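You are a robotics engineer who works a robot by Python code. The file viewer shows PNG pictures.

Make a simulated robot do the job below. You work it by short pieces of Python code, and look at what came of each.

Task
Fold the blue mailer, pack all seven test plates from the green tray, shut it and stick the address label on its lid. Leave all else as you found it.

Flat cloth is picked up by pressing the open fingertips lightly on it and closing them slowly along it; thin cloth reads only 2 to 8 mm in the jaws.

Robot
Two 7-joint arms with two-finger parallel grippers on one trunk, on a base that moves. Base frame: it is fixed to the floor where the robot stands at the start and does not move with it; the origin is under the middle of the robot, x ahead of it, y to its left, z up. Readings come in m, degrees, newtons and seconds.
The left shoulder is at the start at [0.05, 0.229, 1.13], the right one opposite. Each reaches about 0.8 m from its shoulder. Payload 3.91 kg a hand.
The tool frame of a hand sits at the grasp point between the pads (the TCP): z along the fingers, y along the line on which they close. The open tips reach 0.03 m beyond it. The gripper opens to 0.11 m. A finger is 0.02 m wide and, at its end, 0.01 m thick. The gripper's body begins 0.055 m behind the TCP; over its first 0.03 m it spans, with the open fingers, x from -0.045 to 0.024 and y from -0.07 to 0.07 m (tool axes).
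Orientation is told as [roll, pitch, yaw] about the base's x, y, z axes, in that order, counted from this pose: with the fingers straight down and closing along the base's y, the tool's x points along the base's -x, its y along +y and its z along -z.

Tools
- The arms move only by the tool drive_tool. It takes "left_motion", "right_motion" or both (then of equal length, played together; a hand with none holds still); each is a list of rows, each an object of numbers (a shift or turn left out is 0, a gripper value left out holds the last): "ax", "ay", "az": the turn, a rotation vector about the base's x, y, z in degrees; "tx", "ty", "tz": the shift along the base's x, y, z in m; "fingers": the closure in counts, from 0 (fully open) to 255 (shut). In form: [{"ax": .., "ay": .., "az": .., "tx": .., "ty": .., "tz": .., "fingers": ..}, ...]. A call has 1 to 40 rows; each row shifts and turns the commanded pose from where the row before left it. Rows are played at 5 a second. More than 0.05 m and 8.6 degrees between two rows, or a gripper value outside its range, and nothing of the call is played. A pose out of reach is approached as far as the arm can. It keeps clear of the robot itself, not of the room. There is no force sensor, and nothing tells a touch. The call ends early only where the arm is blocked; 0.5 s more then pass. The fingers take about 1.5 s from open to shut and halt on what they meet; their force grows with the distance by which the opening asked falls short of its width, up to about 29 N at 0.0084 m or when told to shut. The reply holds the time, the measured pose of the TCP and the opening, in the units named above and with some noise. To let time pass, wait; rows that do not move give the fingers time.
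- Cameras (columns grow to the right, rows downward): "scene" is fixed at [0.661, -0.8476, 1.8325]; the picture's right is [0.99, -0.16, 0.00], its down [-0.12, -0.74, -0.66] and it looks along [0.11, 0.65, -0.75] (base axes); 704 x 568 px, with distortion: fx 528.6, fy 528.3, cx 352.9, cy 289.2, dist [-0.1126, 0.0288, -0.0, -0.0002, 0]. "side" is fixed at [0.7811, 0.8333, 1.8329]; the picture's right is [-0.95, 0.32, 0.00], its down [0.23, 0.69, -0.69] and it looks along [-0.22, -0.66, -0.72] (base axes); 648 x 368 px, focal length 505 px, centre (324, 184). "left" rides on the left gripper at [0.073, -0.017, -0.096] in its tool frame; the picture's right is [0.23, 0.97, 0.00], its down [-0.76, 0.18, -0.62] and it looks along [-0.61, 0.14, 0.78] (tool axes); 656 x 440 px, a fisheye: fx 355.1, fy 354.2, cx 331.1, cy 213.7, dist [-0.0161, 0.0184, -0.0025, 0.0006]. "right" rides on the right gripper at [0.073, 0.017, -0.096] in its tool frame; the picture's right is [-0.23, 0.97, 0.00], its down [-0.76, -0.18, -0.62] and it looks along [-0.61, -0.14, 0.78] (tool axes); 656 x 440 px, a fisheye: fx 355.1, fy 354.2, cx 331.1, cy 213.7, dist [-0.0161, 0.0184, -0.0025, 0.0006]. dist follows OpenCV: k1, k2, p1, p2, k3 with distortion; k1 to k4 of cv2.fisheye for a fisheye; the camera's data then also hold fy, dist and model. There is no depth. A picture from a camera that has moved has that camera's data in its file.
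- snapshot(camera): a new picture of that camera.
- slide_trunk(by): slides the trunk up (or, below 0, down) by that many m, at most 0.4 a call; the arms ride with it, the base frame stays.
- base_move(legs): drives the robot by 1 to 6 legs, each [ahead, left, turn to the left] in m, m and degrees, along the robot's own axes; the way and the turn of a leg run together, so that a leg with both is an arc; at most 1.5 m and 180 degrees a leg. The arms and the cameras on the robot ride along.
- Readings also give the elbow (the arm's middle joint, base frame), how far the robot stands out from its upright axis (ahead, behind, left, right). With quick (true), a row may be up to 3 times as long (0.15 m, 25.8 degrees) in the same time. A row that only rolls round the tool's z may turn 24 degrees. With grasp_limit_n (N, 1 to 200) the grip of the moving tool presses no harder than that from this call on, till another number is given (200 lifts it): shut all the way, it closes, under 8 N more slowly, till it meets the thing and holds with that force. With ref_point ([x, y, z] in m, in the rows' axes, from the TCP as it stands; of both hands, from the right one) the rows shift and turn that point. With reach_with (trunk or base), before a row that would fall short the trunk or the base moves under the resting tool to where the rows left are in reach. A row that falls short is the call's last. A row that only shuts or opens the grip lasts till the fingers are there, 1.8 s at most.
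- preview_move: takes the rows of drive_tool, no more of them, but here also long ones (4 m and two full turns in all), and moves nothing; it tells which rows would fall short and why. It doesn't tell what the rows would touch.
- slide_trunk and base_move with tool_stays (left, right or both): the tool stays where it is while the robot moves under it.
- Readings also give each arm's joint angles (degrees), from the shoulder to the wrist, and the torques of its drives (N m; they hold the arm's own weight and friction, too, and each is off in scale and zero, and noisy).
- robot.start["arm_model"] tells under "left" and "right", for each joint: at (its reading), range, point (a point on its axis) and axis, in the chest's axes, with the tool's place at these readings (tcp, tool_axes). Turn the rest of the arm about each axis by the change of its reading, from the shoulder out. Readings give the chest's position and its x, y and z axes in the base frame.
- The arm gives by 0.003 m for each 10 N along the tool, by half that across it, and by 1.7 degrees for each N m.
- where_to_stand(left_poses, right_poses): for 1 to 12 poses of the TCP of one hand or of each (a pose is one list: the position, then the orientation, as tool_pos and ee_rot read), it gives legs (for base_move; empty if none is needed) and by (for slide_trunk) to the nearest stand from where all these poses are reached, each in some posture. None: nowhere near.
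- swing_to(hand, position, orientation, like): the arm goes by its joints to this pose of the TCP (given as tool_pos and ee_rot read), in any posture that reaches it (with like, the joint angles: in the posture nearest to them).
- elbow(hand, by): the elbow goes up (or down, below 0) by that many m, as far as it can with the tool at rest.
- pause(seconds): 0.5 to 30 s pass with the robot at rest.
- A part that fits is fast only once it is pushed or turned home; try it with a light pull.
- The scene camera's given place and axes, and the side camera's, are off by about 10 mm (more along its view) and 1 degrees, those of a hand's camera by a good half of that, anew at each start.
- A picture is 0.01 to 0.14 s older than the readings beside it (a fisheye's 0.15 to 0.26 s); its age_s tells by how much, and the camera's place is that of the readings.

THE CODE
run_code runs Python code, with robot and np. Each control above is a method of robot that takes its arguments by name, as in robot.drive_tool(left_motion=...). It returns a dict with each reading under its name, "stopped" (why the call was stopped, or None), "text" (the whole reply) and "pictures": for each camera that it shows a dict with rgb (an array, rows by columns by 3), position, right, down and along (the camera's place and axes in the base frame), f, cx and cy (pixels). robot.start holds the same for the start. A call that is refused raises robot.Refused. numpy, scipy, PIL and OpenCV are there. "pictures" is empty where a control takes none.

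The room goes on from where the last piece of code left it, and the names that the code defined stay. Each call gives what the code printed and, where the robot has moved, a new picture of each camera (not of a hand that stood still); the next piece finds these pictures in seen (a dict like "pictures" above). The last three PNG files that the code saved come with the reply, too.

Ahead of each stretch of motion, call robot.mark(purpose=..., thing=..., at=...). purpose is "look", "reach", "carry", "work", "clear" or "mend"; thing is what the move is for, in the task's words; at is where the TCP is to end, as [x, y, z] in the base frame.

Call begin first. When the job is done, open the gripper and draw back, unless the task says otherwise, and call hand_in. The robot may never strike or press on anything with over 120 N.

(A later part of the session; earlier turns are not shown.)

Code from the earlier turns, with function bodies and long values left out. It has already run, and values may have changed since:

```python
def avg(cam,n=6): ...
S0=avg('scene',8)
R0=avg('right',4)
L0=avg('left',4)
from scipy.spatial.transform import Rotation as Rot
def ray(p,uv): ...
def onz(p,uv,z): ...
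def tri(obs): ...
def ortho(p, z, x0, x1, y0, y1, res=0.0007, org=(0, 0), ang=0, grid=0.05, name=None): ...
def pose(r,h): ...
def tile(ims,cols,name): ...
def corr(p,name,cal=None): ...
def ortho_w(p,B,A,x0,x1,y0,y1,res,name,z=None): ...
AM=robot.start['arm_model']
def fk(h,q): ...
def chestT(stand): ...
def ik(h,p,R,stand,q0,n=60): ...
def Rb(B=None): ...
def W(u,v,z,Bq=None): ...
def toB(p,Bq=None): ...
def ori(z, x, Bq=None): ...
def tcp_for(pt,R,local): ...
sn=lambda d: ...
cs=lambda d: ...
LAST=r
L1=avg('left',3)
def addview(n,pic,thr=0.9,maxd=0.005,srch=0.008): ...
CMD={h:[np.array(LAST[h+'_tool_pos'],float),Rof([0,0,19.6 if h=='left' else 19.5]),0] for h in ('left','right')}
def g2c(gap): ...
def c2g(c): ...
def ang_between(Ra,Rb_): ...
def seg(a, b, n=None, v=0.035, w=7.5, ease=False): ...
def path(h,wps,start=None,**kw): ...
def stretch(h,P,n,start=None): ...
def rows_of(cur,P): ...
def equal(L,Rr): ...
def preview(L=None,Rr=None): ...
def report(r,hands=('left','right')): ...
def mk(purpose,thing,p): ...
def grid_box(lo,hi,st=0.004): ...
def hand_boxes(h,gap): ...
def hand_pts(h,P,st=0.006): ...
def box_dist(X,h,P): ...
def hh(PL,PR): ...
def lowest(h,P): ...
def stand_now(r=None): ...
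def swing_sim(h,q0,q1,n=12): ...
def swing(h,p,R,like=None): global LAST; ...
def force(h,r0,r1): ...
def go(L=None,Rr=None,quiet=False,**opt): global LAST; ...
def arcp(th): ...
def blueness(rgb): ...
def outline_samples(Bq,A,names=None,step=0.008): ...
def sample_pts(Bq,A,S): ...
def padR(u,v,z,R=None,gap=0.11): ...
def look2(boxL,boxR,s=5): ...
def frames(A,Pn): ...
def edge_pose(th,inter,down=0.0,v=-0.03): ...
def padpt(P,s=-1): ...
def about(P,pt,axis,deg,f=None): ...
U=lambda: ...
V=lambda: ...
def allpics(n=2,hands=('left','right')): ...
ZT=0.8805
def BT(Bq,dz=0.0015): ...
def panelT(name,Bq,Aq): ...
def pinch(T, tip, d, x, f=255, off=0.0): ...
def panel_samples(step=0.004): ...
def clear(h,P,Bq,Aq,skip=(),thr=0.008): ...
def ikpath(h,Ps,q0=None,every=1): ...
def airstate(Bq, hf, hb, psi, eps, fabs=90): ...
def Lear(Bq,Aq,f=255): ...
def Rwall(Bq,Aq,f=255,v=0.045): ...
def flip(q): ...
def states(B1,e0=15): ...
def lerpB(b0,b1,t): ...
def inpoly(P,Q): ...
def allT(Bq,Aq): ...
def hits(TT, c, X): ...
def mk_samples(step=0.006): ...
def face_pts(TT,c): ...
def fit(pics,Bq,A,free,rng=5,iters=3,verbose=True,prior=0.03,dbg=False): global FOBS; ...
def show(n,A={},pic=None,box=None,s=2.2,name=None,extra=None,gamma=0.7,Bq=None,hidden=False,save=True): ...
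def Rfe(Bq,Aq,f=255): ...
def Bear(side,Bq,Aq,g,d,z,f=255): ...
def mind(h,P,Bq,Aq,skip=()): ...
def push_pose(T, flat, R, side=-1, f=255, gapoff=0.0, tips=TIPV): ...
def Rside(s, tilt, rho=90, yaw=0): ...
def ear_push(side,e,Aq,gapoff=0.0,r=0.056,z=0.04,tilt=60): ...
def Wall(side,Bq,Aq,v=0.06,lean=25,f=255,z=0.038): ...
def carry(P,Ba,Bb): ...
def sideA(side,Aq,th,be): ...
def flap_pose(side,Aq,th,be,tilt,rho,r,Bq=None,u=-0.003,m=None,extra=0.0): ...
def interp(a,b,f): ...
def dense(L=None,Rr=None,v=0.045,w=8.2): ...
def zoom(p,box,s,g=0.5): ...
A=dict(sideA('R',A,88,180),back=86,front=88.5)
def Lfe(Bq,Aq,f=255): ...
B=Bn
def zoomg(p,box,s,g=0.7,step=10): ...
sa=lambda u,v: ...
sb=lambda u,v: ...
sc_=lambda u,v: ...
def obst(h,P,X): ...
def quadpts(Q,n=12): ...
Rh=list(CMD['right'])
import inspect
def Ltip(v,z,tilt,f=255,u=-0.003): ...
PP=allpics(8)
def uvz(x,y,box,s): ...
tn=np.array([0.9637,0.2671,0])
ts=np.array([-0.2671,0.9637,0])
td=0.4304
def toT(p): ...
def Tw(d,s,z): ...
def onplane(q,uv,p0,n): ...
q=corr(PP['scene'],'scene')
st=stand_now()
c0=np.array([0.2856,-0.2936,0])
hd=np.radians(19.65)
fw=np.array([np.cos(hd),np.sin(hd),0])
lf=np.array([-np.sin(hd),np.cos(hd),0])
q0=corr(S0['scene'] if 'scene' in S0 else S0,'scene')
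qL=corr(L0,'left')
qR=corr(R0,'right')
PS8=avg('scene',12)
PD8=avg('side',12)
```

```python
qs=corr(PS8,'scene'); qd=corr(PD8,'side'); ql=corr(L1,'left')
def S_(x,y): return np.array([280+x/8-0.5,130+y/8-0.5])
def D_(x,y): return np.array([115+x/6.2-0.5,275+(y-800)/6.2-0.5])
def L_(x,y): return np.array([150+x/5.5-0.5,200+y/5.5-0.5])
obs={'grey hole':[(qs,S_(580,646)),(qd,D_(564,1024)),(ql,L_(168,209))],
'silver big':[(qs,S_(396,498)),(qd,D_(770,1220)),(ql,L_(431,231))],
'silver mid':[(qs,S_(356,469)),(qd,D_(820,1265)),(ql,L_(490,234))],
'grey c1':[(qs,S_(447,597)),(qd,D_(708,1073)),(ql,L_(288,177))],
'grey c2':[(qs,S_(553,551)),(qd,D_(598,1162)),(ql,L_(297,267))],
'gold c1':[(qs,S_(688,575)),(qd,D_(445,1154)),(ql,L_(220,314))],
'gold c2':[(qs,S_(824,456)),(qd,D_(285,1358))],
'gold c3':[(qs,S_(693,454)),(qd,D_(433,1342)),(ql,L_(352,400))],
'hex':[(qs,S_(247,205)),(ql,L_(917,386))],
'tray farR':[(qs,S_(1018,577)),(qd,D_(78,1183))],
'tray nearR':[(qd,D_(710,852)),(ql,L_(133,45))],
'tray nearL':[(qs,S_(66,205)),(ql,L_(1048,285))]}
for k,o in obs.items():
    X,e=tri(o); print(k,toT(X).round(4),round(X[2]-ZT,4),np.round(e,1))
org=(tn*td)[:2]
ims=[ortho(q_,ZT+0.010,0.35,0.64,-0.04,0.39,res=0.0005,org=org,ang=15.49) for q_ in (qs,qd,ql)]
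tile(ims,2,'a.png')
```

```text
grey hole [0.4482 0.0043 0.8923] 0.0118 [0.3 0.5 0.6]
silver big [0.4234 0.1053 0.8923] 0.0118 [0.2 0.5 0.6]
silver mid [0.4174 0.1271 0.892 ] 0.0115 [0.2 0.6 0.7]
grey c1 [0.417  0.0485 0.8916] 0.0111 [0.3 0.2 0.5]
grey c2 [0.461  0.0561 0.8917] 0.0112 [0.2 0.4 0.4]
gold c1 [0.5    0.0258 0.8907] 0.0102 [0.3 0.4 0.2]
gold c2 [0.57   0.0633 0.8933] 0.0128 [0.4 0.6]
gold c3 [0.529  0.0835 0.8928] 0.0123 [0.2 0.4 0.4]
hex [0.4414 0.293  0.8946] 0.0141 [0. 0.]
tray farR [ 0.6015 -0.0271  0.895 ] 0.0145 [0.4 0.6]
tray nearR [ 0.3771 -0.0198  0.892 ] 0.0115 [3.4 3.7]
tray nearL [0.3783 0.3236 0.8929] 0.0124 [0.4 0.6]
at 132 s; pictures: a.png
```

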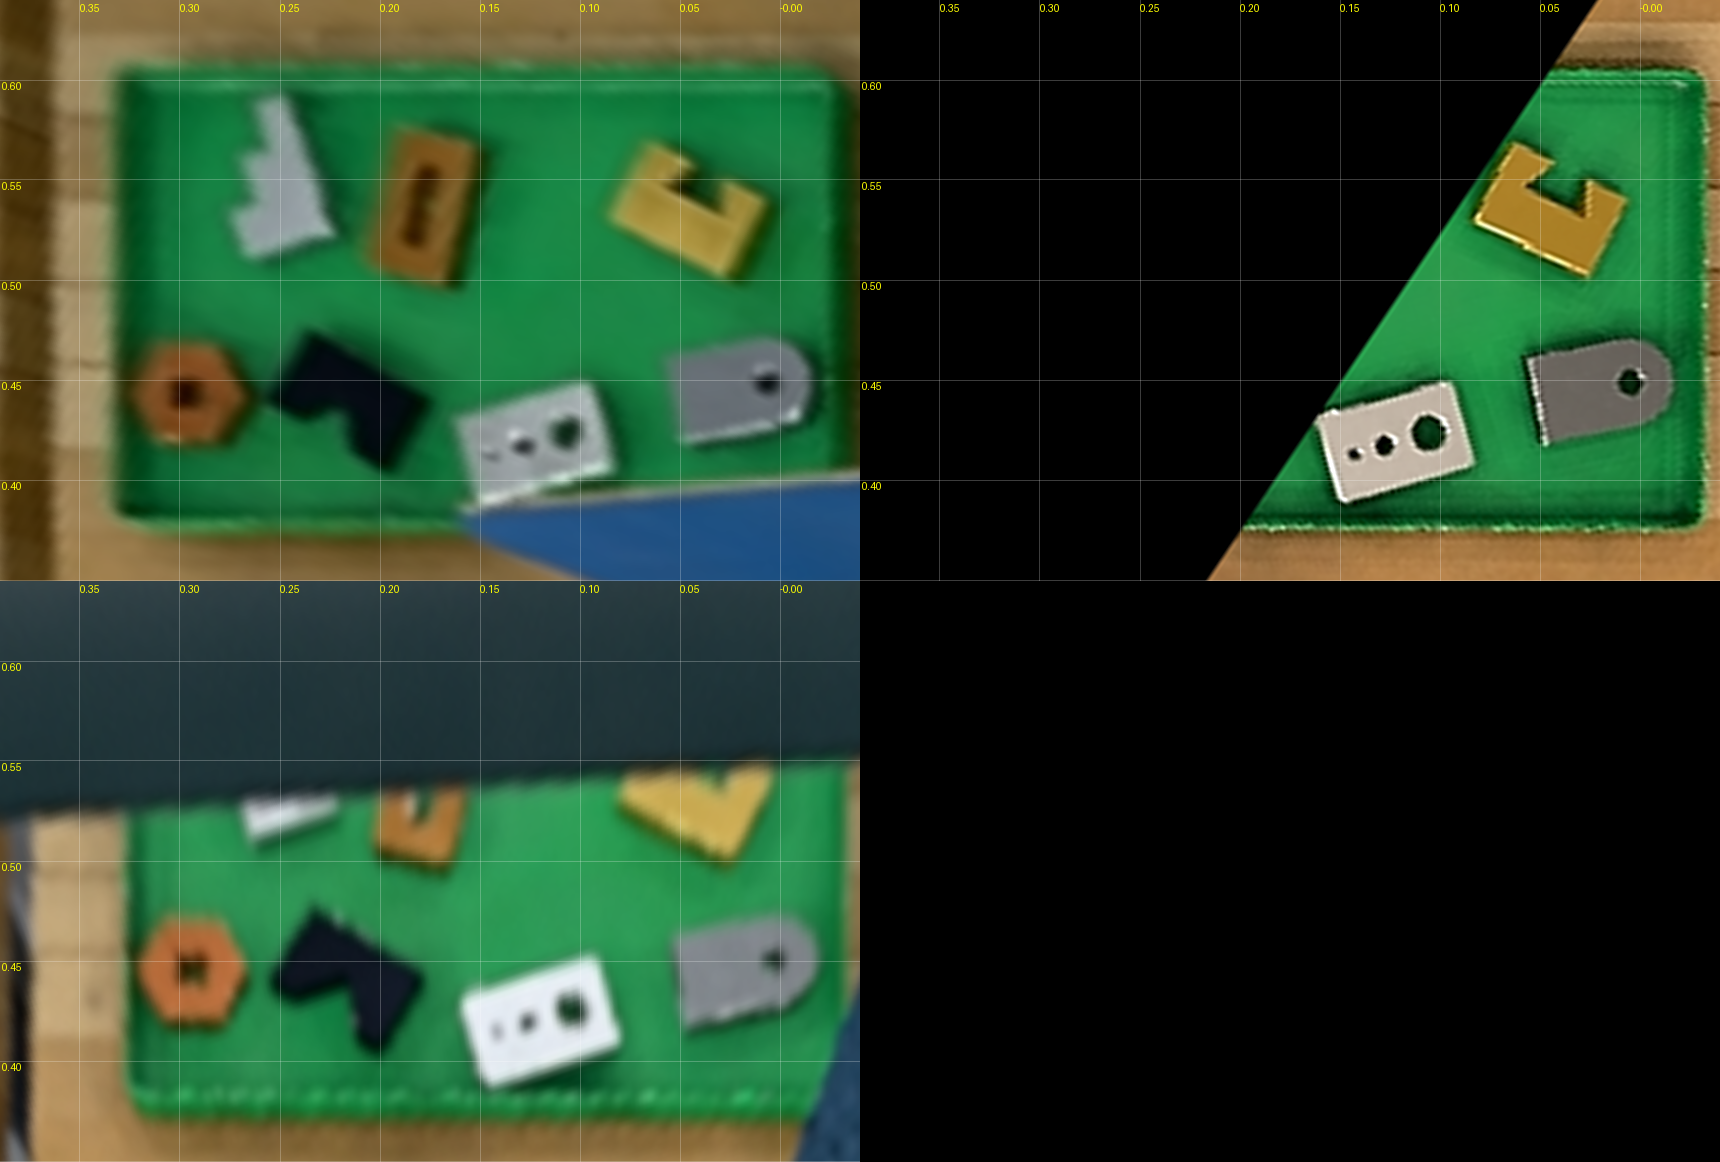

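```python
print(AM['left']['range']); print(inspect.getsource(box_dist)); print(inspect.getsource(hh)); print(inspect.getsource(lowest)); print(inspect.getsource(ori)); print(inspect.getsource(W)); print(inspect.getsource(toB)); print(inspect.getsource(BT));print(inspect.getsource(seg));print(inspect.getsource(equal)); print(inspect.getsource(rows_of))
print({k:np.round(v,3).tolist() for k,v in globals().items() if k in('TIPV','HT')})
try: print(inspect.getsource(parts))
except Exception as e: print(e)
TH=15.49
def Rpsi(psi,tilt=0):  # fingers down, tool y along table heading psi; tilt>0 leans the fingers toward the camera side
    a=np.radians(psi+TH); y=np.array([np.cos(a),np.sin(a),0]); z=np.array([0,0,-1.]); x=np.cross(y,z)
    R=np.stack([x,y,z],1); return R@Rot.from_euler('y',tilt,degrees=True).as_matrix()
PLT={'grey':(0.444,0.021,189.5,0.045),'gold':(0.535,0.045,244,0.064),'silver':(0.419,0.123,286,0.069),'orange':(0.537,0.178,260,0.040),'hex':(0.443,0.295,180,0.047),'black':(0.439,0.216,239,0.068),'stepped':(0.527,0.247,286.5,0.046)}
def standT(d,s,hd,z=1.253): p=Tw(d,s,0); return [p[0],p[1],hd+TH,z]
q0=LAST['left_joint angles']
for st in [(-0.19,-0.1,-20,1.253),(-0.18,-0.07,-20,1.253),(-0.18,-0.07,-20,1.2),(-0.17,-0.07,-20,1.253)]:
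    print(st)
    for k,(d,s,psi,w) in PLT.items():
        q,e,pts=ik('left',Tw(d,s,ZT+0.037),Rpsi(psi),standT(*st),[80,30,-90,60,-90,80,0],n=100)
        print('  ',k,q.round(0),round(e,4),'sh-wr',np.linalg.norm(pts[1]-pts[5]).round(3))
```

```text
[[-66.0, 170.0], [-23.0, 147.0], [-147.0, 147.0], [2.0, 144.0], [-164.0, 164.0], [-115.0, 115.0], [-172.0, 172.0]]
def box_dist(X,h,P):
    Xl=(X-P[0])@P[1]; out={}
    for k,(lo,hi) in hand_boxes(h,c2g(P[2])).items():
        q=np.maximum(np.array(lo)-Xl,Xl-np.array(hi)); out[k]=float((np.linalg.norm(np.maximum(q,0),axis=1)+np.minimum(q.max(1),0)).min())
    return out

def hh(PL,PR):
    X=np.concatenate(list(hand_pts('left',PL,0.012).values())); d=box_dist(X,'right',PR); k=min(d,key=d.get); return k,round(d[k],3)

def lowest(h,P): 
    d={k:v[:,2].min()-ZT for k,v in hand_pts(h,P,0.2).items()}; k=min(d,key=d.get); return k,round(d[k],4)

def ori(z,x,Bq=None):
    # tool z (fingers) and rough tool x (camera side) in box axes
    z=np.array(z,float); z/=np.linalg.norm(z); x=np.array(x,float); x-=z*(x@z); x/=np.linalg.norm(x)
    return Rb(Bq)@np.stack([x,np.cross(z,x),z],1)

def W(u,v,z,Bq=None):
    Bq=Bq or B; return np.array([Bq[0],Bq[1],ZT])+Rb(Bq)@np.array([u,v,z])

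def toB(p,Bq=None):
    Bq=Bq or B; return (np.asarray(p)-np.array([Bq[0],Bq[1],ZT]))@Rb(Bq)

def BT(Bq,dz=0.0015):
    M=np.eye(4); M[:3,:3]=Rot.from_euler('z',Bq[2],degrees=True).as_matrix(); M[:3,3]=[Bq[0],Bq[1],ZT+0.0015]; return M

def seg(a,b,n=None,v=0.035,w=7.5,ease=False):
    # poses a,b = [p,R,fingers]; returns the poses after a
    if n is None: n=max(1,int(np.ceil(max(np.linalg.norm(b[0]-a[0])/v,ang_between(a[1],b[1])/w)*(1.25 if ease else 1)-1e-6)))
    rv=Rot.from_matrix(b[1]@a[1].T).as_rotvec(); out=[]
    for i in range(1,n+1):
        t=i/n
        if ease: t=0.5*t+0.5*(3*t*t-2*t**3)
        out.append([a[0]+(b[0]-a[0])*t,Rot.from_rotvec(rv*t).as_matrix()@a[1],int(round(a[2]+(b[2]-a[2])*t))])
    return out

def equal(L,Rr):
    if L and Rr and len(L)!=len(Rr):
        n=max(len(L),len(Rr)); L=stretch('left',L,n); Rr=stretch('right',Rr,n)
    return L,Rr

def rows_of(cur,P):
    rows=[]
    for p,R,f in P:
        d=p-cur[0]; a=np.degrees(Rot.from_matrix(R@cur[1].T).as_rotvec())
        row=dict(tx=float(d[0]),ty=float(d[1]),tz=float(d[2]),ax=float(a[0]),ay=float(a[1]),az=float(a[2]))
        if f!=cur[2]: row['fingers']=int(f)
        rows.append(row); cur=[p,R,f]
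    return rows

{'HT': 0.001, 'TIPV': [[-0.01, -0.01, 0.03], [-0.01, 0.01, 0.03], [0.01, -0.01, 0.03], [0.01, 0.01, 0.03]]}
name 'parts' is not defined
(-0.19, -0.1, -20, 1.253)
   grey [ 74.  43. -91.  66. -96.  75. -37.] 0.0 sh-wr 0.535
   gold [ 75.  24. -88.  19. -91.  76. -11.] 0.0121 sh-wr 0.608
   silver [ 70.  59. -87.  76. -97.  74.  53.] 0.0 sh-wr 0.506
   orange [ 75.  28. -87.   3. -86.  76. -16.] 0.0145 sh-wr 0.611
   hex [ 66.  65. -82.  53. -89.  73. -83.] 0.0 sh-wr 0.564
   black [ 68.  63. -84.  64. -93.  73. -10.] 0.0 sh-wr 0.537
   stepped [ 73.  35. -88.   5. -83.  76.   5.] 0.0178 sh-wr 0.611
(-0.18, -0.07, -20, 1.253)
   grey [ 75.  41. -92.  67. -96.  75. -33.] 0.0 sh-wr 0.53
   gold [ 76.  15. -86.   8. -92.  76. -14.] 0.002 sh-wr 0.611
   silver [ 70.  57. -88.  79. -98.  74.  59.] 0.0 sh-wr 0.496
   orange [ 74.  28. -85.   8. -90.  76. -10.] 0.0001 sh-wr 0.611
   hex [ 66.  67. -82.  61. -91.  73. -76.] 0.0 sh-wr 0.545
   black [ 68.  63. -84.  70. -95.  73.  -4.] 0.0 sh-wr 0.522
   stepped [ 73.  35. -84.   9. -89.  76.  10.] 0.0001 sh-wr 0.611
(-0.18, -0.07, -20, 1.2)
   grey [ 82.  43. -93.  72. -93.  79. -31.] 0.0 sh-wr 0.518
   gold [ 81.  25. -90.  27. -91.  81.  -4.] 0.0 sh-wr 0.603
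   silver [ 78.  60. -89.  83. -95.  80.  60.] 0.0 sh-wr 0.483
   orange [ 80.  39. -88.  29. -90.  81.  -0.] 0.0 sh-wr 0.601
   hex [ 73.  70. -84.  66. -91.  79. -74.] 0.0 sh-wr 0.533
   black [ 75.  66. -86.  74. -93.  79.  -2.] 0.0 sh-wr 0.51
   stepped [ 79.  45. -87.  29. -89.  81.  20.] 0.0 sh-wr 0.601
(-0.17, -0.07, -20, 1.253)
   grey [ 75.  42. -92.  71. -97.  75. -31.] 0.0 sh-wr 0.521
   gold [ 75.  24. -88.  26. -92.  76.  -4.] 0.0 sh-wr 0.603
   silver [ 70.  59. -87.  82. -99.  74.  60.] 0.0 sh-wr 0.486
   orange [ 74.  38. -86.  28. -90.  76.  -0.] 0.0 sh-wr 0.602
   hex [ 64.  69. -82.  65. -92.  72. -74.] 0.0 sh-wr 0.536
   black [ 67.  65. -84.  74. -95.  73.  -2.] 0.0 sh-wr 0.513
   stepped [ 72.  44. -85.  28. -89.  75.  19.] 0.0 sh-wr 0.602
at 132 s; pictures: none, as the robot has not moved
```

```python
ST1=standT(-0.18,-0.07,-20)
def Bfrom(st,ah,lf,yaw=0):
    a=np.radians(st[2]); return [st[0]+ah*np.cos(a)-lf*np.sin(a),st[1]+ah*np.sin(a)+lf*np.cos(a),st[2]+yaw]
def Dust(side,Bq,Aq,lam=30,a0=0.10,w0=0.03,f=255,cam=1):
    s=1 if side=='L' else -1
    return pinch(panelT('du'+side,Bq,Aq),(0.1605+a0,s*(0.108+w0)),(-sn(lam),-s*cs(lam),0),(cam,0,0),f)
def Tuck(Bq,Aq,v=-0.04,lean=30,t0=0.035,f=255,cam=1):
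    s=np.sign(v)
    return pinch(panelT('tuck',Bq,Aq),(0.313+t0,v),(-cs(lean),-s*sn(lean),0),(0,-s*cam,0),f)
A2=dict(A,front=87,back=87,lid=0,tuck=0,duL=0,duR=0)
for ah in (0.44,):
  Bt=Bfrom(ST1,ah,-0.02); print('box',toT([Bt[0],Bt[1],0]))
  for lam in (20,35):
    for side,h in (('L','left'),('R','right')):
        q=[70,50,-90,100,-90,60,0]
        print(side,'lam',lam)
        for ph in (0,30,60,90,110,125):
            a=dict(A2); a['du'+side]=ph; P=Dust(side,Bt,a,lam)
            q,e,pts=ik(h,P[0],P[1],ST1,q,n=80)
            print('  ',ph,q.round(0),round(e,4),'elbow',toB(pts[3],Bt).round(2),clear(h,P,Bt,a,skip=('du'+side,),thr=0.015))
```

```text
box [ 0.2266 -0.2393  0.    ]
L lam 20
   0 [ 60.  46. -63.  76. -42.  67. -78.] 0.0 elbow [-0.19  0.46  0.27] []
   30 [ 58.  62. -71. 109. -68.  23. -40.] 0.0 elbow [-0.25  0.51  0.29] []
   60 [  15.   31.  -24.  129. -154.   57.   17.] 0.0 elbow [-0.3   0.4   0.12] []
   90 [ 103.   24. -125.  128. -163.   89.  123.] 0.0044 elbow [-0.11  0.36  0.43] []
   110 [ 106.    6. -125.  116. -139.  101.  137.] 0.0 elbow [-0.09  0.26  0.45] []
   125 [ 107.   -4. -126.  102. -123.  104.  142.] 0.0 elbow [-0.09  0.21  0.45] ['lid/f+:15']
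R lam 20
   0 [ 61.  49. -64.  73. -39.  71. -82.] 0.0 elbow [-0.19 -0.43  0.27] []
   30 [ 54.  66. -66. 107. -56.  27. -53.] 0.0 elbow [-0.27 -0.48  0.29] []
   60 [  12.   38.  -18.  129. -146.   53.   14.] 0.0 elbow [-0.32 -0.39  0.13] []
   90 [ 108.   30. -132.  132. -163.   84.  125.] 0.0333 elbow [-0.12 -0.35  0.44] []
   110 [ 106.   14. -127.  121. -145.  101.  135.] 0.0 elbow [-0.09 -0.27  0.44] []
   125 [ 108.    3. -127.  109. -126.  104.  142.] 0.0 elbow [-0.09 -0.21  0.45] ['lid/f-:15']
L lam 35
   0 [ 70.  46. -70.  79. -54.  68. -67.] 0.0 elbow [-0.17  0.46  0.3 ] []
   30 [ 69.  58. -74. 109. -85.  39. -18.] 0.0 elbow [-0.22  0.5   0.31] []
   60 [  61.   53.  -69.  126. -141.   58.   48.] 0.0 elbow [-0.21  0.48  0.28] []
   90 [  96.   32. -107.  126. -147.   84.  103.] 0.0 elbow [-0.12  0.4   0.39] []
   110 [ 107.   14. -116.  115. -129.   92.  125.] 0.0 elbow [-0.09  0.31  0.45] []
   125 [ 109.    3. -119.  103. -115.   96.  134.] 0.0 elbow [-0.09  0.25  0.46] ['lid/f+:13']
R lam 35
   0 [ 71.  49. -71.  77. -51.  72. -71.] 0.0 elbow [-0.18 -0.43  0.31] []
   30 [ 67.  63. -72. 107. -76.  41. -28.] 0.0 elbow [-0.24 -0.48  0.32] []
   60 [  58.   60.  -65.  127. -136.   53.   43.] 0.0 elbow [-0.24 -0.47  0.29] []
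   90 [  90.   42. -101.  129. -150.   83.   95.] 0.0 elbow [-0.15 -0.4   0.37] []
   110 [ 105.   22. -116.  120. -133.   93.  122.] 0.0 elbow [-0.1  -0.31  0.44] []
   125 [ 109.   11. -119.  109. -119.   96.  133.] 0.0 elbow [-0.1  -0.25  0.46] ['lid/f-:13']
at 132 s; pictures: none, as the robot has not moved
```

```python
A3=dict(A2,duL=82,duR=82)
for lean,v in ((30,-0.03),(45,-0.03),(55,-0.05)):
  for cam in (1,-1):
    print('lean',lean,'cam',cam); q=[70,50,-90,100,-90,80,0]
    for th in (0,25,50,75,100):
        a=dict(A3,tuck=th); P=Tuck(Bt,a,v=v,lean=lean,cam=cam)
        q,e,pts=ik('right',P[0],P[1],ST1,q,n=80)
        print('  ',th,q.round(0),round(e,4),'elbow',toB(pts[3],Bt).round(2),clear('right',P,Bt,a,skip=('tuck',),thr=0.015))
```

```text
lean 30 cam 1
   0 [ 97.  29. -85.  76. -64.  79. -42.] 0.0 elbow [-0.11 -0.34  0.41] ['tuck/c+:12', 'tuck/c-:12']
   25 [ 94.  41. -83. 103. -89.  63. -32.] 0.0 elbow [-0.14 -0.4   0.39] ['tuck/c+:12', 'tuck/c-:12']
   50 [  84.   47.  -79.  123. -127.   56.  -18.] 0.0 elbow [-0.17 -0.42  0.35] ['tuck/c+:12', 'tuck/c-:12']
   75 [  25.   27.  -33.  132. -163.   61.  -56.] 0.0046 elbow [-0.26 -0.34  0.12] ['tuck/c+:12', 'tuck/c-:12']
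   100 [  -3.   -1.  -14.  126. -147.   31. -123.] 0.0 elbow [-0.39 -0.2   0.06] ['tuck/c+:12', 'tuck/c-:12', 'duR/motor:9']
lean 30 cam -1
   0 [104.  29. -96.  76. -55.  74. 135.] 0.0 elbow [-0.12 -0.34  0.44] ['tuck/c+:9', 'tuck/c-:9']
   25 [100.  41. -90. 103. -85.  58. 148.] 0.0 elbow [-0.15 -0.4   0.42] ['tuck/c+:9', 'tuck/c-:9']
   50 [  54.   36.  -45.  123. -132.   76.  144.] 0.0 elbow [-0.17 -0.38  0.23] ['tuck/c+:9', 'tuck/c-:9']
   75 [  16.   12.  -22.  132. -162.   66.  105.] 0.0 elbow [-0.29 -0.26  0.09] ['tuck/c+:9', 'tuck/c-:9']
   100 [  -5.   -7.  -11.  126. -142.   35.   49.] 0.0 elbow [-0.4  -0.17  0.06] ['tuck/c+:9', 'tuck/c-:9']
lean 45 cam 1
   0 [ 87.  35. -75.  79. -61.  73. -47.] 0.0 elbow [-0.13 -0.37  0.36] ['tuck/c+:-1', 'tuck/c-:-2', 'tuck/body:9', 'tuck/motor:9']
   25 [ 83.  46. -74. 103. -80.  54. -46.] 0.0 elbow [-0.16 -0.42  0.35] ['tuck/c+:-2', 'tuck/c-:-1', 'tuck/body:9', 'tuck/motor:9']
   50 [  73.   53.  -71.  119. -111.   39.  -40.] 0.0 elbow [-0.19 -0.44  0.32] ['tuck/c+:-1', 'tuck/c-:-2', 'tuck/body:9', 'tuck/motor:9']
   75 [  26.   37.  -31.  126. -136.   44.  -69.] 0.0 elbow [-0.26 -0.39  0.15] ['tuck/c+:-1', 'tuck/c-:-2', 'tuck/body:9', 'tuck/motor:9']
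   100 [   9.   28.  -24.  121. -125.   21. -115.] 0.0 elbow [-0.33 -0.35  0.1 ] ['tuck/c+:-1', 'tuck/c-:-2', 'tuck/body:9', 'tuck/motor:9', 'duR/body:-1', 'duR/motor:-5']
lean 45 cam -1
   0 [ 97.  36. -91.  79. -49.  66. 128.] 0.0 elbow [-0.13 -0.38  0.4 ] ['tuck/c+:-2', 'tuck/c-:-1', 'tuck/body:9']
   25 [ 95.  47. -90. 103. -71.  46. 131.] 0.0 elbow [-0.16 -0.42  0.39] ['tuck/c+:-2', 'tuck/c-:-2', 'tuck/body:9']
   50 [  62.   49.  -58.  119. -112.   47.  136.] 0.0 elbow [-0.2  -0.43  0.28] ['tuck/c+:-2', 'tuck/c-:-2', 'tuck/body:9']
   75 [  20.   26.  -21.  126. -134.   52.   99.] 0.0 elbow [-0.28 -0.34  0.11] ['tuck/c+:-2', 'tuck/c-:-2', 'tuck/body:9']
   100 [   6.   18.  -17.  121. -119.   30.   52.] 0.0 elbow [-0.34 -0.3   0.08] ['tuck/c+:-2', 'tuck/c-:-2', 'tuck/body:9', 'duR/c+:15', 'duR/body:-1']
lean 55 cam 1
   0 [ 80.  40. -70.  81. -55.  70. -54.] 0.0 elbow [-0.14 -0.4   0.34] ['tuck/c+:7', 'tuck/c-:7']
   25 [ 74.  50. -67. 100. -68.  52. -62.] 0.0 elbow [-0.18 -0.43  0.32] ['tuck/c+:7', 'tuck/c-:7']
   50 [ 66.  57. -66. 114. -85.  33. -70.] 0.0 elbow [-0.22 -0.46  0.3 ] ['tuck/c+:7', 'tuck/c-:7']
   75 [  49.   59.  -60.  120. -105.   15.  -81.] 0.0 elbow [-0.25 -0.46  0.27] ['tuck/c+:7', 'tuck/c-:7', 'duR/body:11']
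   100 [  55.   59.  -79.  116. -108.  -14. -102.] 0.0 elbow [-0.24 -0.47  0.28] ['tuck/c+:7', 'tuck/c-:7', 'duR/f+:14', 'duR/f-:5', 'duR/c+:14', 'duR/c-:-1', 'duR/body:-2']
lean 55 cam -1
   0 [ 91.  42. -87.  81. -42.  63. 120.] 0.0 elbow [-0.15 -0.4   0.38] ['tuck/c+:7', 'tuck/c-:7']
   25 [ 87.  52. -84. 100. -58.  44. 113.] 0.0 elbow [-0.18 -0.44  0.36] ['tuck/c+:7', 'tuck/c-:7']
   50 [ 78.  59. -80. 114. -79.  26. 109.] 0.0 elbow [-0.22 -0.46  0.34] ['tuck/c+:7', 'tuck/c-:7']
   75 [  46.   57.  -55.  120. -104.   17.   97.] 0.0 elbow [-0.25 -0.46  0.26] ['tuck/c+:7', 'tuck/c-:7', 'duR/body:11']
   100 [  59.   60.  -84.  116. -105.  -16.   76.] 0.0 elbow [-0.24 -0.47  0.28] ['tuck/c+:7', 'tuck/c-:7', 'duR/f+:5', 'duR/f-:14', 'duR/w+:3', 'duR/w-:13', 'duR/c+:-2', 'duR/c-:13', 'duR/body:-2']
at 132 s; pictures: none, as the robot has not moved
```

```python
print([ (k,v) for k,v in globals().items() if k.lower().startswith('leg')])
def legs_to(st_a,st_b):
    a=np.radians(st_a[2]); dx=np.array(st_b[:2])-np.array(st_a[:2]); loc=np.array([[np.cos(a),np.sin(a)],[-np.sin(a),np.cos(a)]])@dx
    t=np.radians(st_b[2]-st_a[2]); h=t/2; k=1 if abs(h)<1e-6 else h/np.sin(h)
    v=np.array([[np.cos(h),np.sin(h)],[-np.sin(h),np.cos(h)]])@loc*k
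    return [float(v[0]),float(v[1]),float(np.degrees(t))]
print('first move as twist',np.round(legs_to([0,0,0],stand_now()),3))
lg=legs_to(stand_now(),ST1); print(np.round(lg,3))
def Rz(deg): return Rot.from_euler('z',deg,degrees=True).as_matrix()
R0L=CMD['left'][1]
PL=path('left',[(W(-0.003,0.1168,0.095),R0L,None,dict(n=2)),(W(-0.006,0.122,0.135),R0L,None,dict(n=1)),(W(-0.015,0.15,0.16),Rz(8)@R0L,g2c(0.04),dict(n=1)),(W(-0.015,0.31,0.17),Rz(65)@R0L,g2c(0.066),dict(n=7))])
Rl=[Rh[0]+np.array([0,0,0.005]),Rh[1],255]
PR=[CMD['right']]*4+seg(CMD['right'],Rl,n=3)+[Rl]*4
for a,b in zip(PL,PR): print(toB(a[0]).round(3),clear('left',a,B,A),hh(a,b))
preview(PL,PR)
```

```text
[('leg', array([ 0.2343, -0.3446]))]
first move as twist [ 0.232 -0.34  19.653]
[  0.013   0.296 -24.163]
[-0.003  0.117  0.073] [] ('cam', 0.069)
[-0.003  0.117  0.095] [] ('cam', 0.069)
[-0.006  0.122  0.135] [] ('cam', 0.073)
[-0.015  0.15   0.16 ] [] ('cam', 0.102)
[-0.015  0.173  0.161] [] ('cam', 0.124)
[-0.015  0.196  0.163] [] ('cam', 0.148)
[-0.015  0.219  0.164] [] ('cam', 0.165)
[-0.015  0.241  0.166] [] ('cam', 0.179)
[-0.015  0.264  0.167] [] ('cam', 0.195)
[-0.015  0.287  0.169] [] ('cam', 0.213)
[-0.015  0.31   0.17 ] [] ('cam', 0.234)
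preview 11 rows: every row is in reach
at 132 s; pictures: scene, side
```

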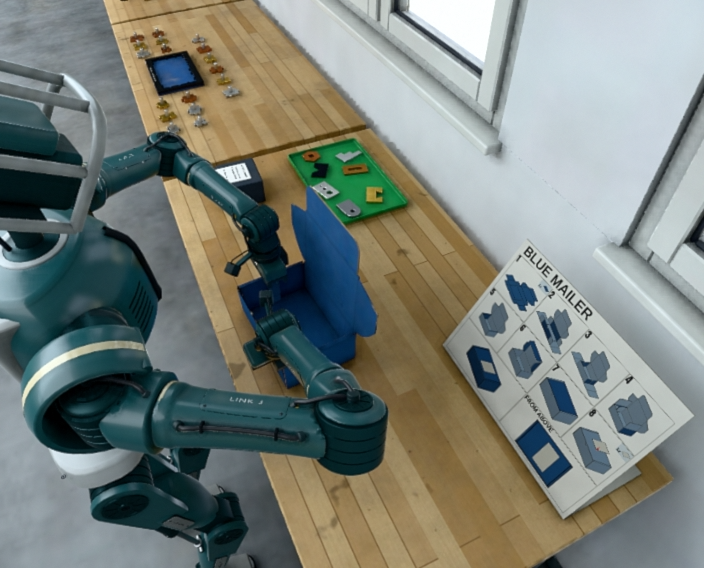

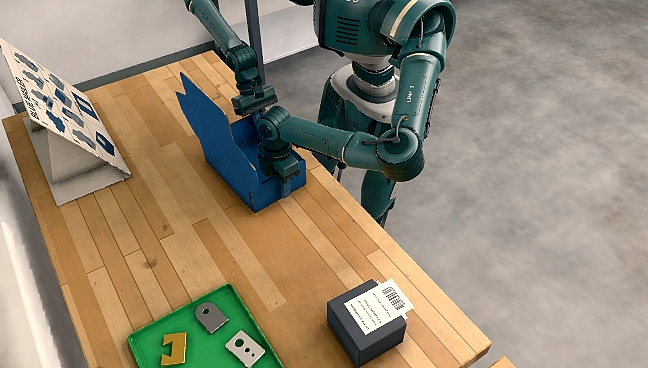

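```python
mk('clear','blue mailer',PL[-1][0])
r=go(*dense(PL,PR))
PP=allpics(4)
zoom(PP['right'],(330,130,656,330),3.5,0.45).save('a.png')
tile([zoom(PP['scene'],(220,230,380,400),4,0.55),zoom(PP['side'],(190,90,330,230),4.8,0.55)],2,'c.png')
```

```text
t 135.1
 left  tcpB [-0.0145  0.3095  0.1702] err(mm) [ 0.5 -0.5  0.2] rot [0.  0.1 0.1] gap 0.0656 q [75, 74, -76, 118, -93, 92, -71] tq [7.8, 3.8, 6.64, 1.24, -0.04, 0.07, -0.03]
 right tcpB [-0.0808 -0.073   0.0707] err(mm) [ 0.4 -0.3 -1. ] rot [-0.1  0.  -0. ] gap 0.0024 q [91, 38, -119, 126, -109, 42, 2] tq [12.19, -0.61, 5.37, 1.12, -0.12, -0.51, -0.09]
at 135 s; pictures: scene, right, left, side, a.png, c.png
```

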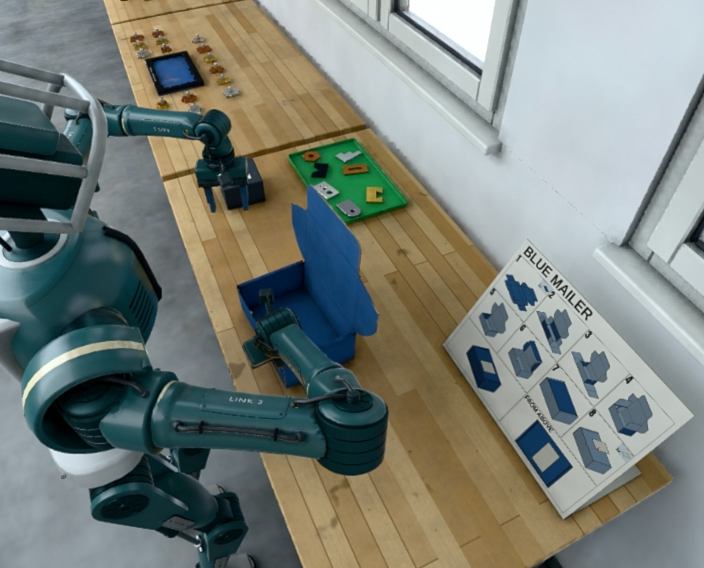

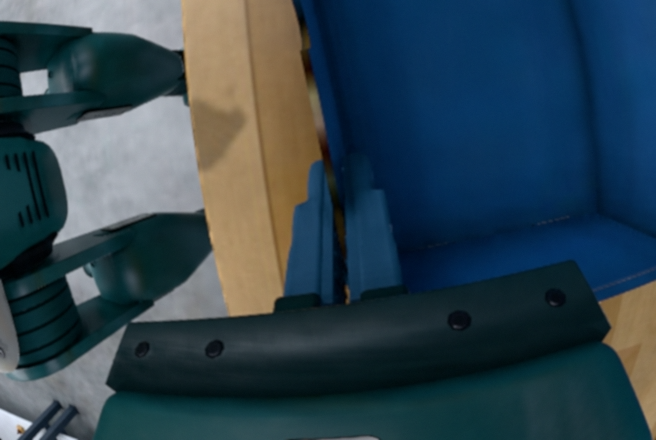

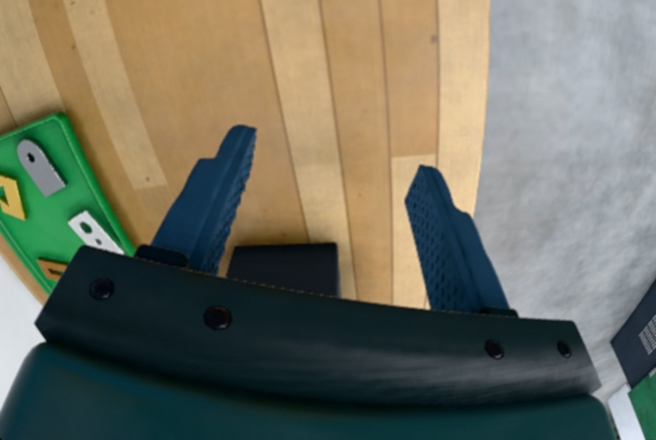

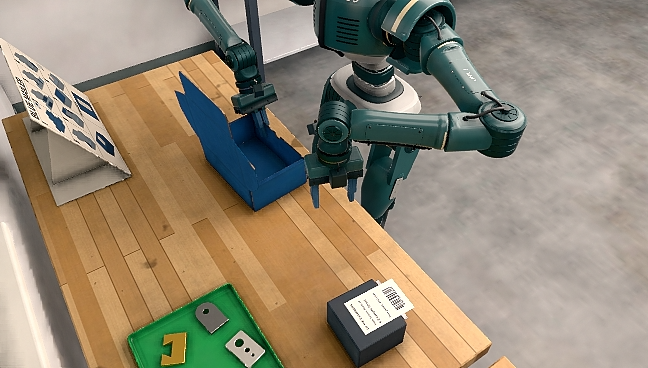

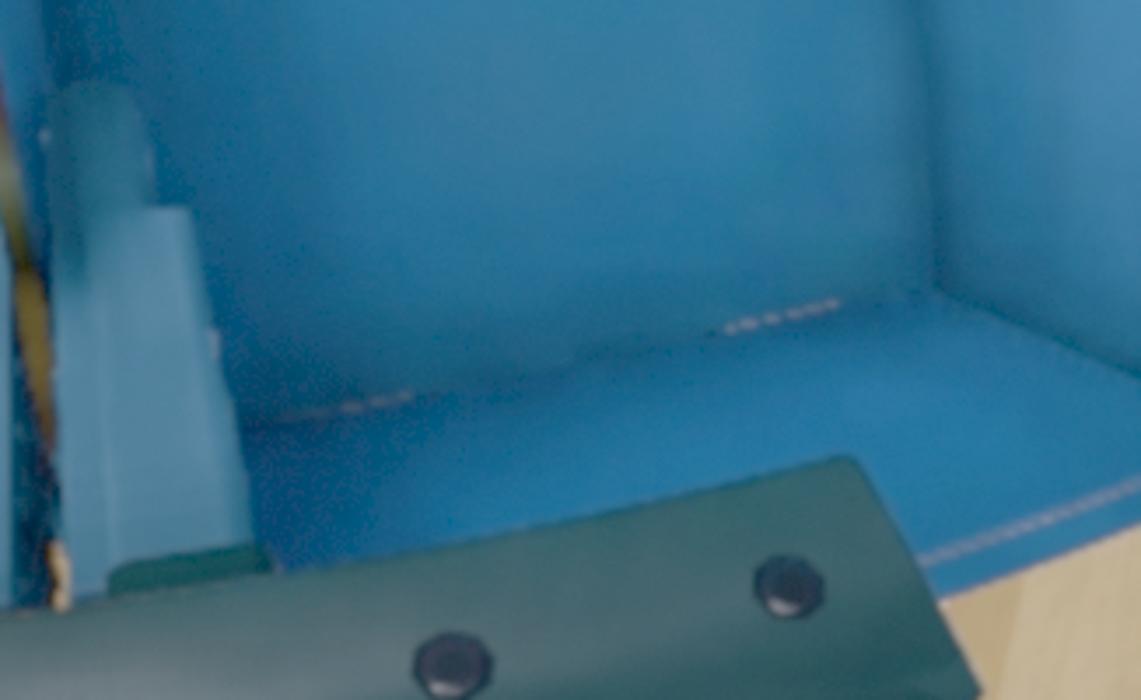

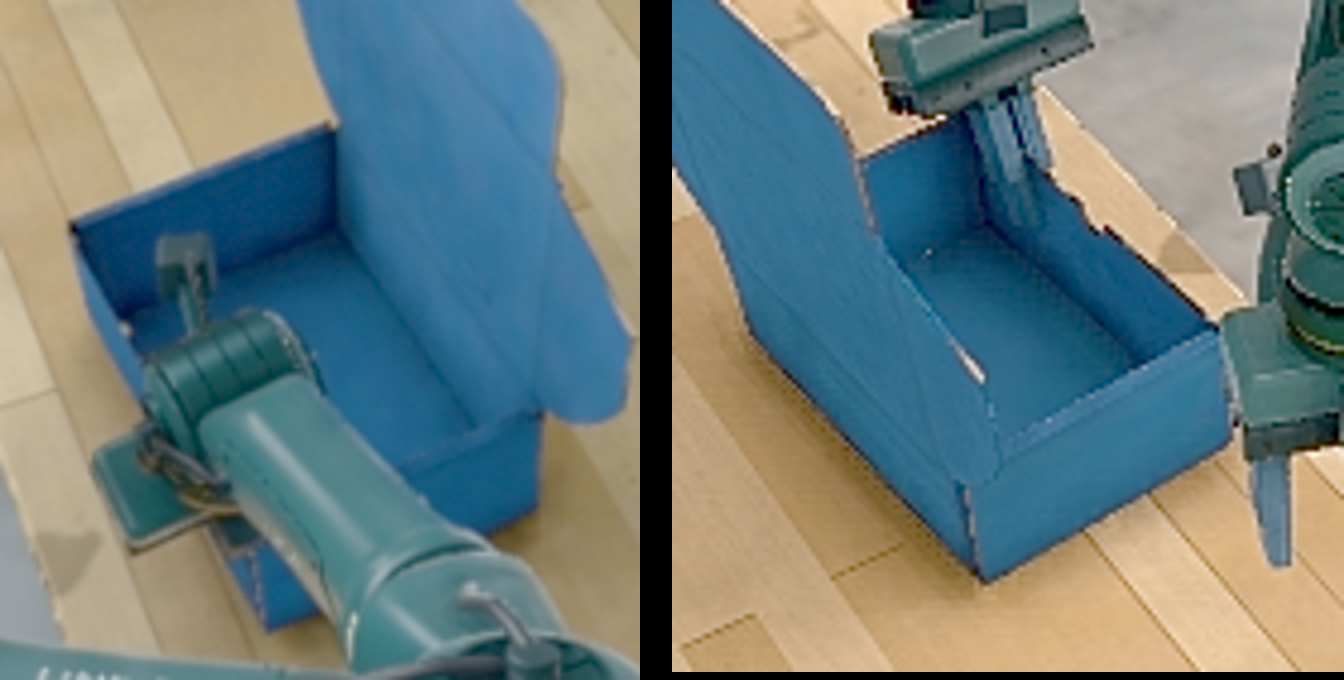

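```python
def stT(st):
    M=np.eye(4); M[:3,:3]=Rz(st[2]); M[:3,3]=[st[0],st[1],0]; return M
def rebase(st0,st1):
    M=stT(st1)@np.linalg.inv(stT(st0))
    for h in CMD: CMD[h]=[M[:3,:3]@CMD[h][0]+M[:3,3],M[:3,:3]@CMD[h][1],CMD[h][2]]
    return M
st0=stand_now(); Mp=stT(ST1)@np.linalg.inv(stT(st0))
mk('carry','blue mailer',Mp[:3,:3]@CMD['right'][0]+Mp[:3,3])
r=robot.base_move(legs=[lg]); LAST=r
print(r['text'])
st1=stand_now(); print(toT([st1[0],st1[1],0]),st1[2]-TH)
M=rebase(st0,st1)
Bold=list(B); Mb=M@BT(B); B=[float(Mb[0,3]),float(Mb[1,3]),float(np.degrees(np.arctan2(Mb[1,0],Mb[0,0])))]
print(B); report(r)
```

```text
time_s: 142.1
left_tool_pos: [0.6505, 0.2848, 1.0507]
left_ee_rot: [0.2, 0.0, 63.7]
left_finger_gap: 0.0656
left_joint angles: [75.2, 73.6, -75.6, 118.0, -93.5, 92.3, -70.6]
left_joint torques: [8.25, 3.45, 6.83, 1.05, 0.06, 0.14, 0.01]
left_elbow: [0.4302, 0.483, 1.2342]
right_tool_pos: [0.5749, -0.0944, 0.951]
right_ee_rot: [1.5, 24.9, -90.6]
right_finger_gap: 0.0024
right_joint angles: [91.2, 38.0, -119.2, 126.0, -109.1, 41.9, 1.6]
right_joint torques: [11.9, -0.27, 5.34, 1.23, -0.13, -0.5, -0.07]
right_elbow: [0.5483, -0.4477, 1.2504]
trunk travel left (down, up): [-0.472, 0.031]
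robot x, y, heading: [0.2575, -0.0274, -1.9]
stands out: [0.445, 0.295, 0.586, 0.476]
chest position: [0.2559, -0.0299, 1.2523]
chest axes: [[0.9994, -0.034, -0.0001], [0.034, 0.9994, 0.0], [0.0001, 0.0, 1.0]]
stopped in leg 1: the robot was blocked (the scanner: something stands in the base's way); the commanded pose is now the measured one
[-0.1918 -0.0972  0.    ] -17.438474556952272
[0.6578510894795335, -0.022274931723847646, -1.3365382359711138]
 left  tcpB [-0.0145  0.3068  0.1702] err(mm) [ 0.5 -3.2  0.2] rot [0.1 0.2 0. ] gap 0.0656 q [75, 74, -76, 118, -94, 92, -71] tq [8.25, 3.45, 6.83, 1.05, 0.06, 0.14, 0.01]
 right tcpB [-0.0812 -0.074   0.0705] err(mm) [-0.  -1.4 -1.2] rot [-0.1  0.1  0.1] gap 0.0024 q [91, 38, -119, 126, -109, 42, 2] tq [11.9, -0.27, 5.34, 1.23, -0.13, -0.5, -0.07]
at 142 s; pictures: scene, right, left, side
```

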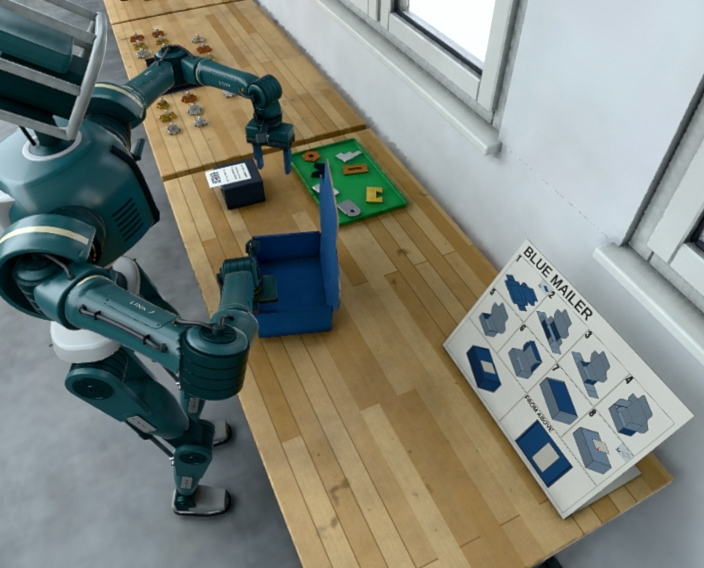

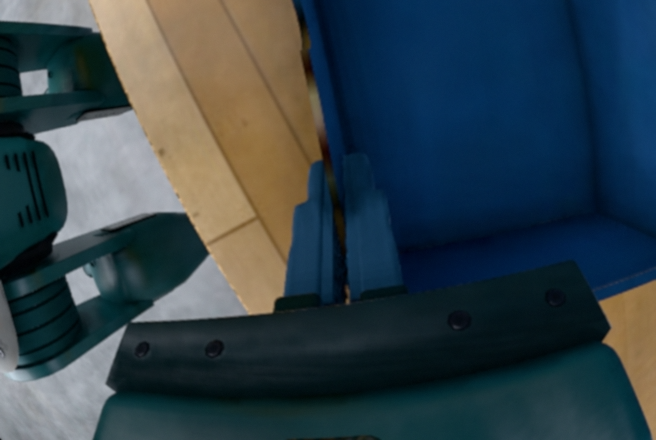

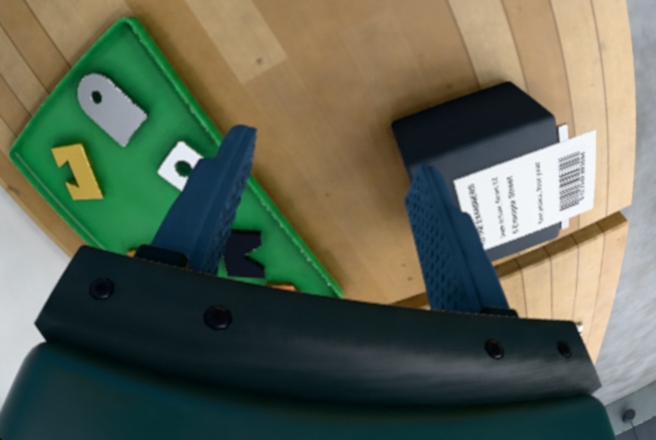

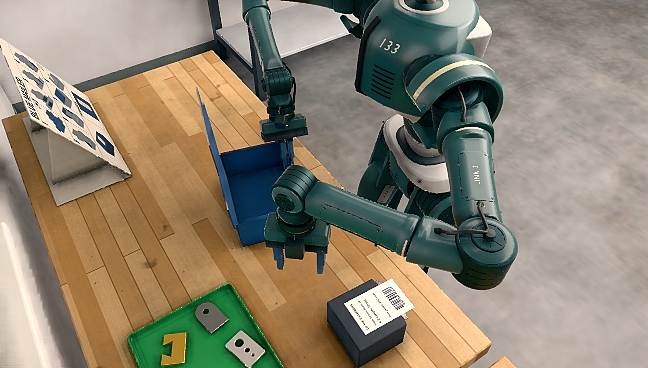

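```python
def readings(n=12):
    rs=[robot.snapshot(camera='side') for i in range(n)]
    out={}
    for h in ('left','right'):
        ps=[pose(x,h) for x in rs]; out[h]=(np.mean([p[0] for p in ps],0),Rot.from_matrix([p[1] for p in ps]).mean().as_matrix(),np.std([p[0] for p in ps],0))
    st=np.mean([stand_now(x) for x in rs],0)
    return out,st,rs[-1]
try:
    o,stm,rl=readings(); print(stm,rl['time_s'])
    for h in o: print(h,((o[h][0]-CMD[h][0])*1000).round(1),np.degrees(Rot.from_matrix(o[h][1]@CMD[h][1].T).as_rotvec()).round(2),o[h][2])
except Exception as e:
    print('err',e); print(robot.snapshot(camera='side')['text'])
PP=allpics(6); L2=PP['left']
zoomg(L2,(0,0,350,310),3.4,0.8).save('a.png')
zoomg(L2,(380,70,640,280),4.5,0.8).save('b.png')
```

```text
err 'left_tool_pos'
taken
at 142 s; pictures: a.png, b.png
```

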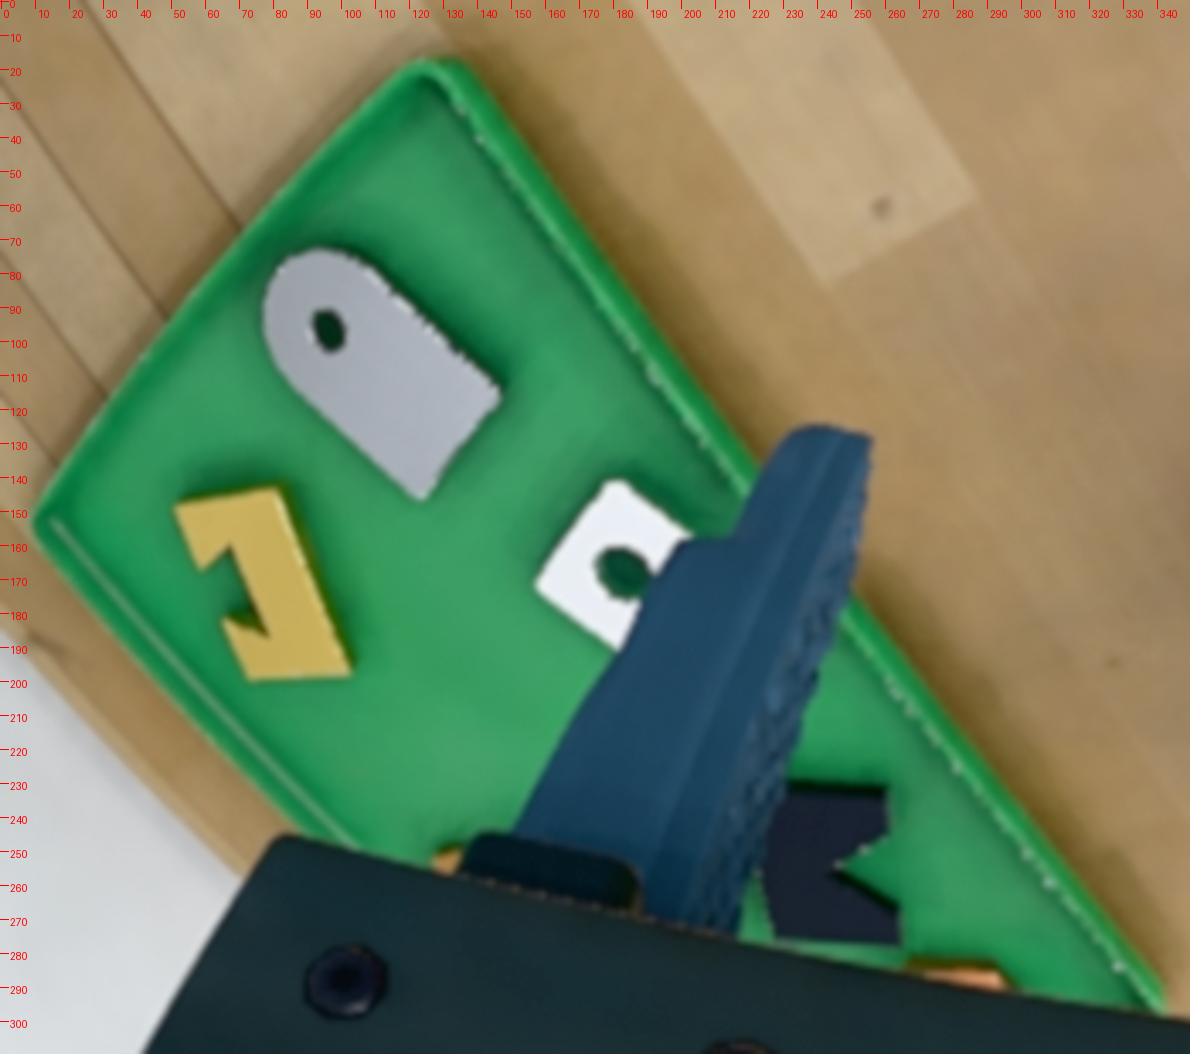

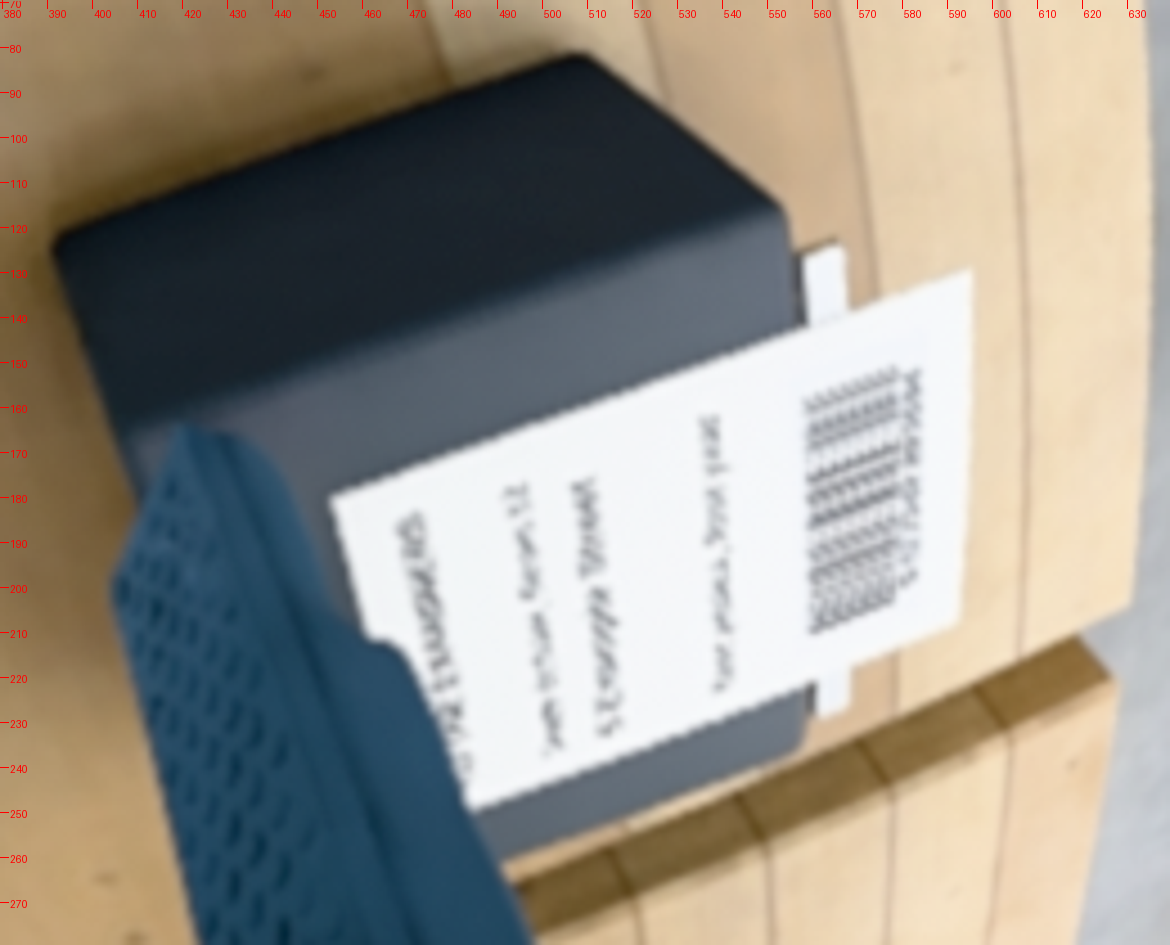

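```python
def handpose(h,n=10):
    ps=[robot.snapshot(camera=h)['pictures'][h] for i in range(n)]
    s=1 if h=='right' else -1
    Rc=np.array([[-0.23*s,0.97,0.0],[-0.76,-0.18*s,-0.62],[-0.61,-0.14*s,0.78]])
    return np.array([p['position'] for p in ps]),ps
for h in ('left','right'):
    X,ps=handpose(h); s=1 if h=='right' else -1
    tc=X.mean(0)-CMD[h][1]@np.array([0.073,0.017*s,-0.096])
    print(h,X.std(0).round(5),((tc-CMD[h][0])*1000).round(1),((pose(LAST,h)[0]-CMD[h][0])*1000).round(1))
ql2=corr(L2,'left')
def A_(x,y): return np.array([x/3.4-0.5,y/3.4-0.5])
obs2={'grey hole':A_(328,330),'silver big':A_(622,572),'grey c1':A_(503,398),'grey c2':A_(422,501),'gold c1':A_(279,487),'gold c2':A_(248,682),'gold c3':A_(353,675)}
for k,uv in obs2.items():
    X,e=tri(obs[k]+[(ql2,uv)]*2); print(k,toT(X).round(4),round(X[2]-ZT,4),np.round(e,1),toT(onz(ql2,uv,ZT+0.0115)).round(4))
```

```text
left [0. 0. 0.] [ 0.7 -3.  -2. ] [ 0.4 -3.2  0.2]
right [0. 0. 0.] [ 0.7 -1.  -0.4] [-0.1 -1.4 -1.2]
grey hole [0.4482 0.0056 0.892 ] 0.0115 [0.1 0.4 1.2 1.5 1.5] [0.4479 0.007  0.892 ]
silver big [0.4232 0.1055 0.8921] 0.0116 [0.2 0.4 0.6 0.5 0.5] [0.4229 0.1056 0.892 ]
grey c1 [0.4173 0.0495 0.8919] 0.0114 [0.3 0.6 0.8 1.4 1.4] [0.4177 0.0507 0.892 ]
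grey c2 [0.4607 0.0571 0.8913] 0.0108 [0.4 0.2 0.9 1.5 1.5] [0.4592 0.0583 0.892 ]
gold c1 [0.4999 0.0269 0.8903] 0.0098 [0.1 0.6 0.7 1.3 1.3] [0.4974 0.0281 0.892 ]
gold c2 [0.5698 0.0642 0.8918] 0.0113 [0.7 0.7 0.9 0.9] [0.5682 0.0647 0.892 ]
gold c3 [0.5286 0.0842 0.892 ] 0.0115 [0.4 0.3 0.8 1.3 1.3] [0.5269 0.0849 0.892 ]
at 142 s; pictures: none, as the robot has not moved
```

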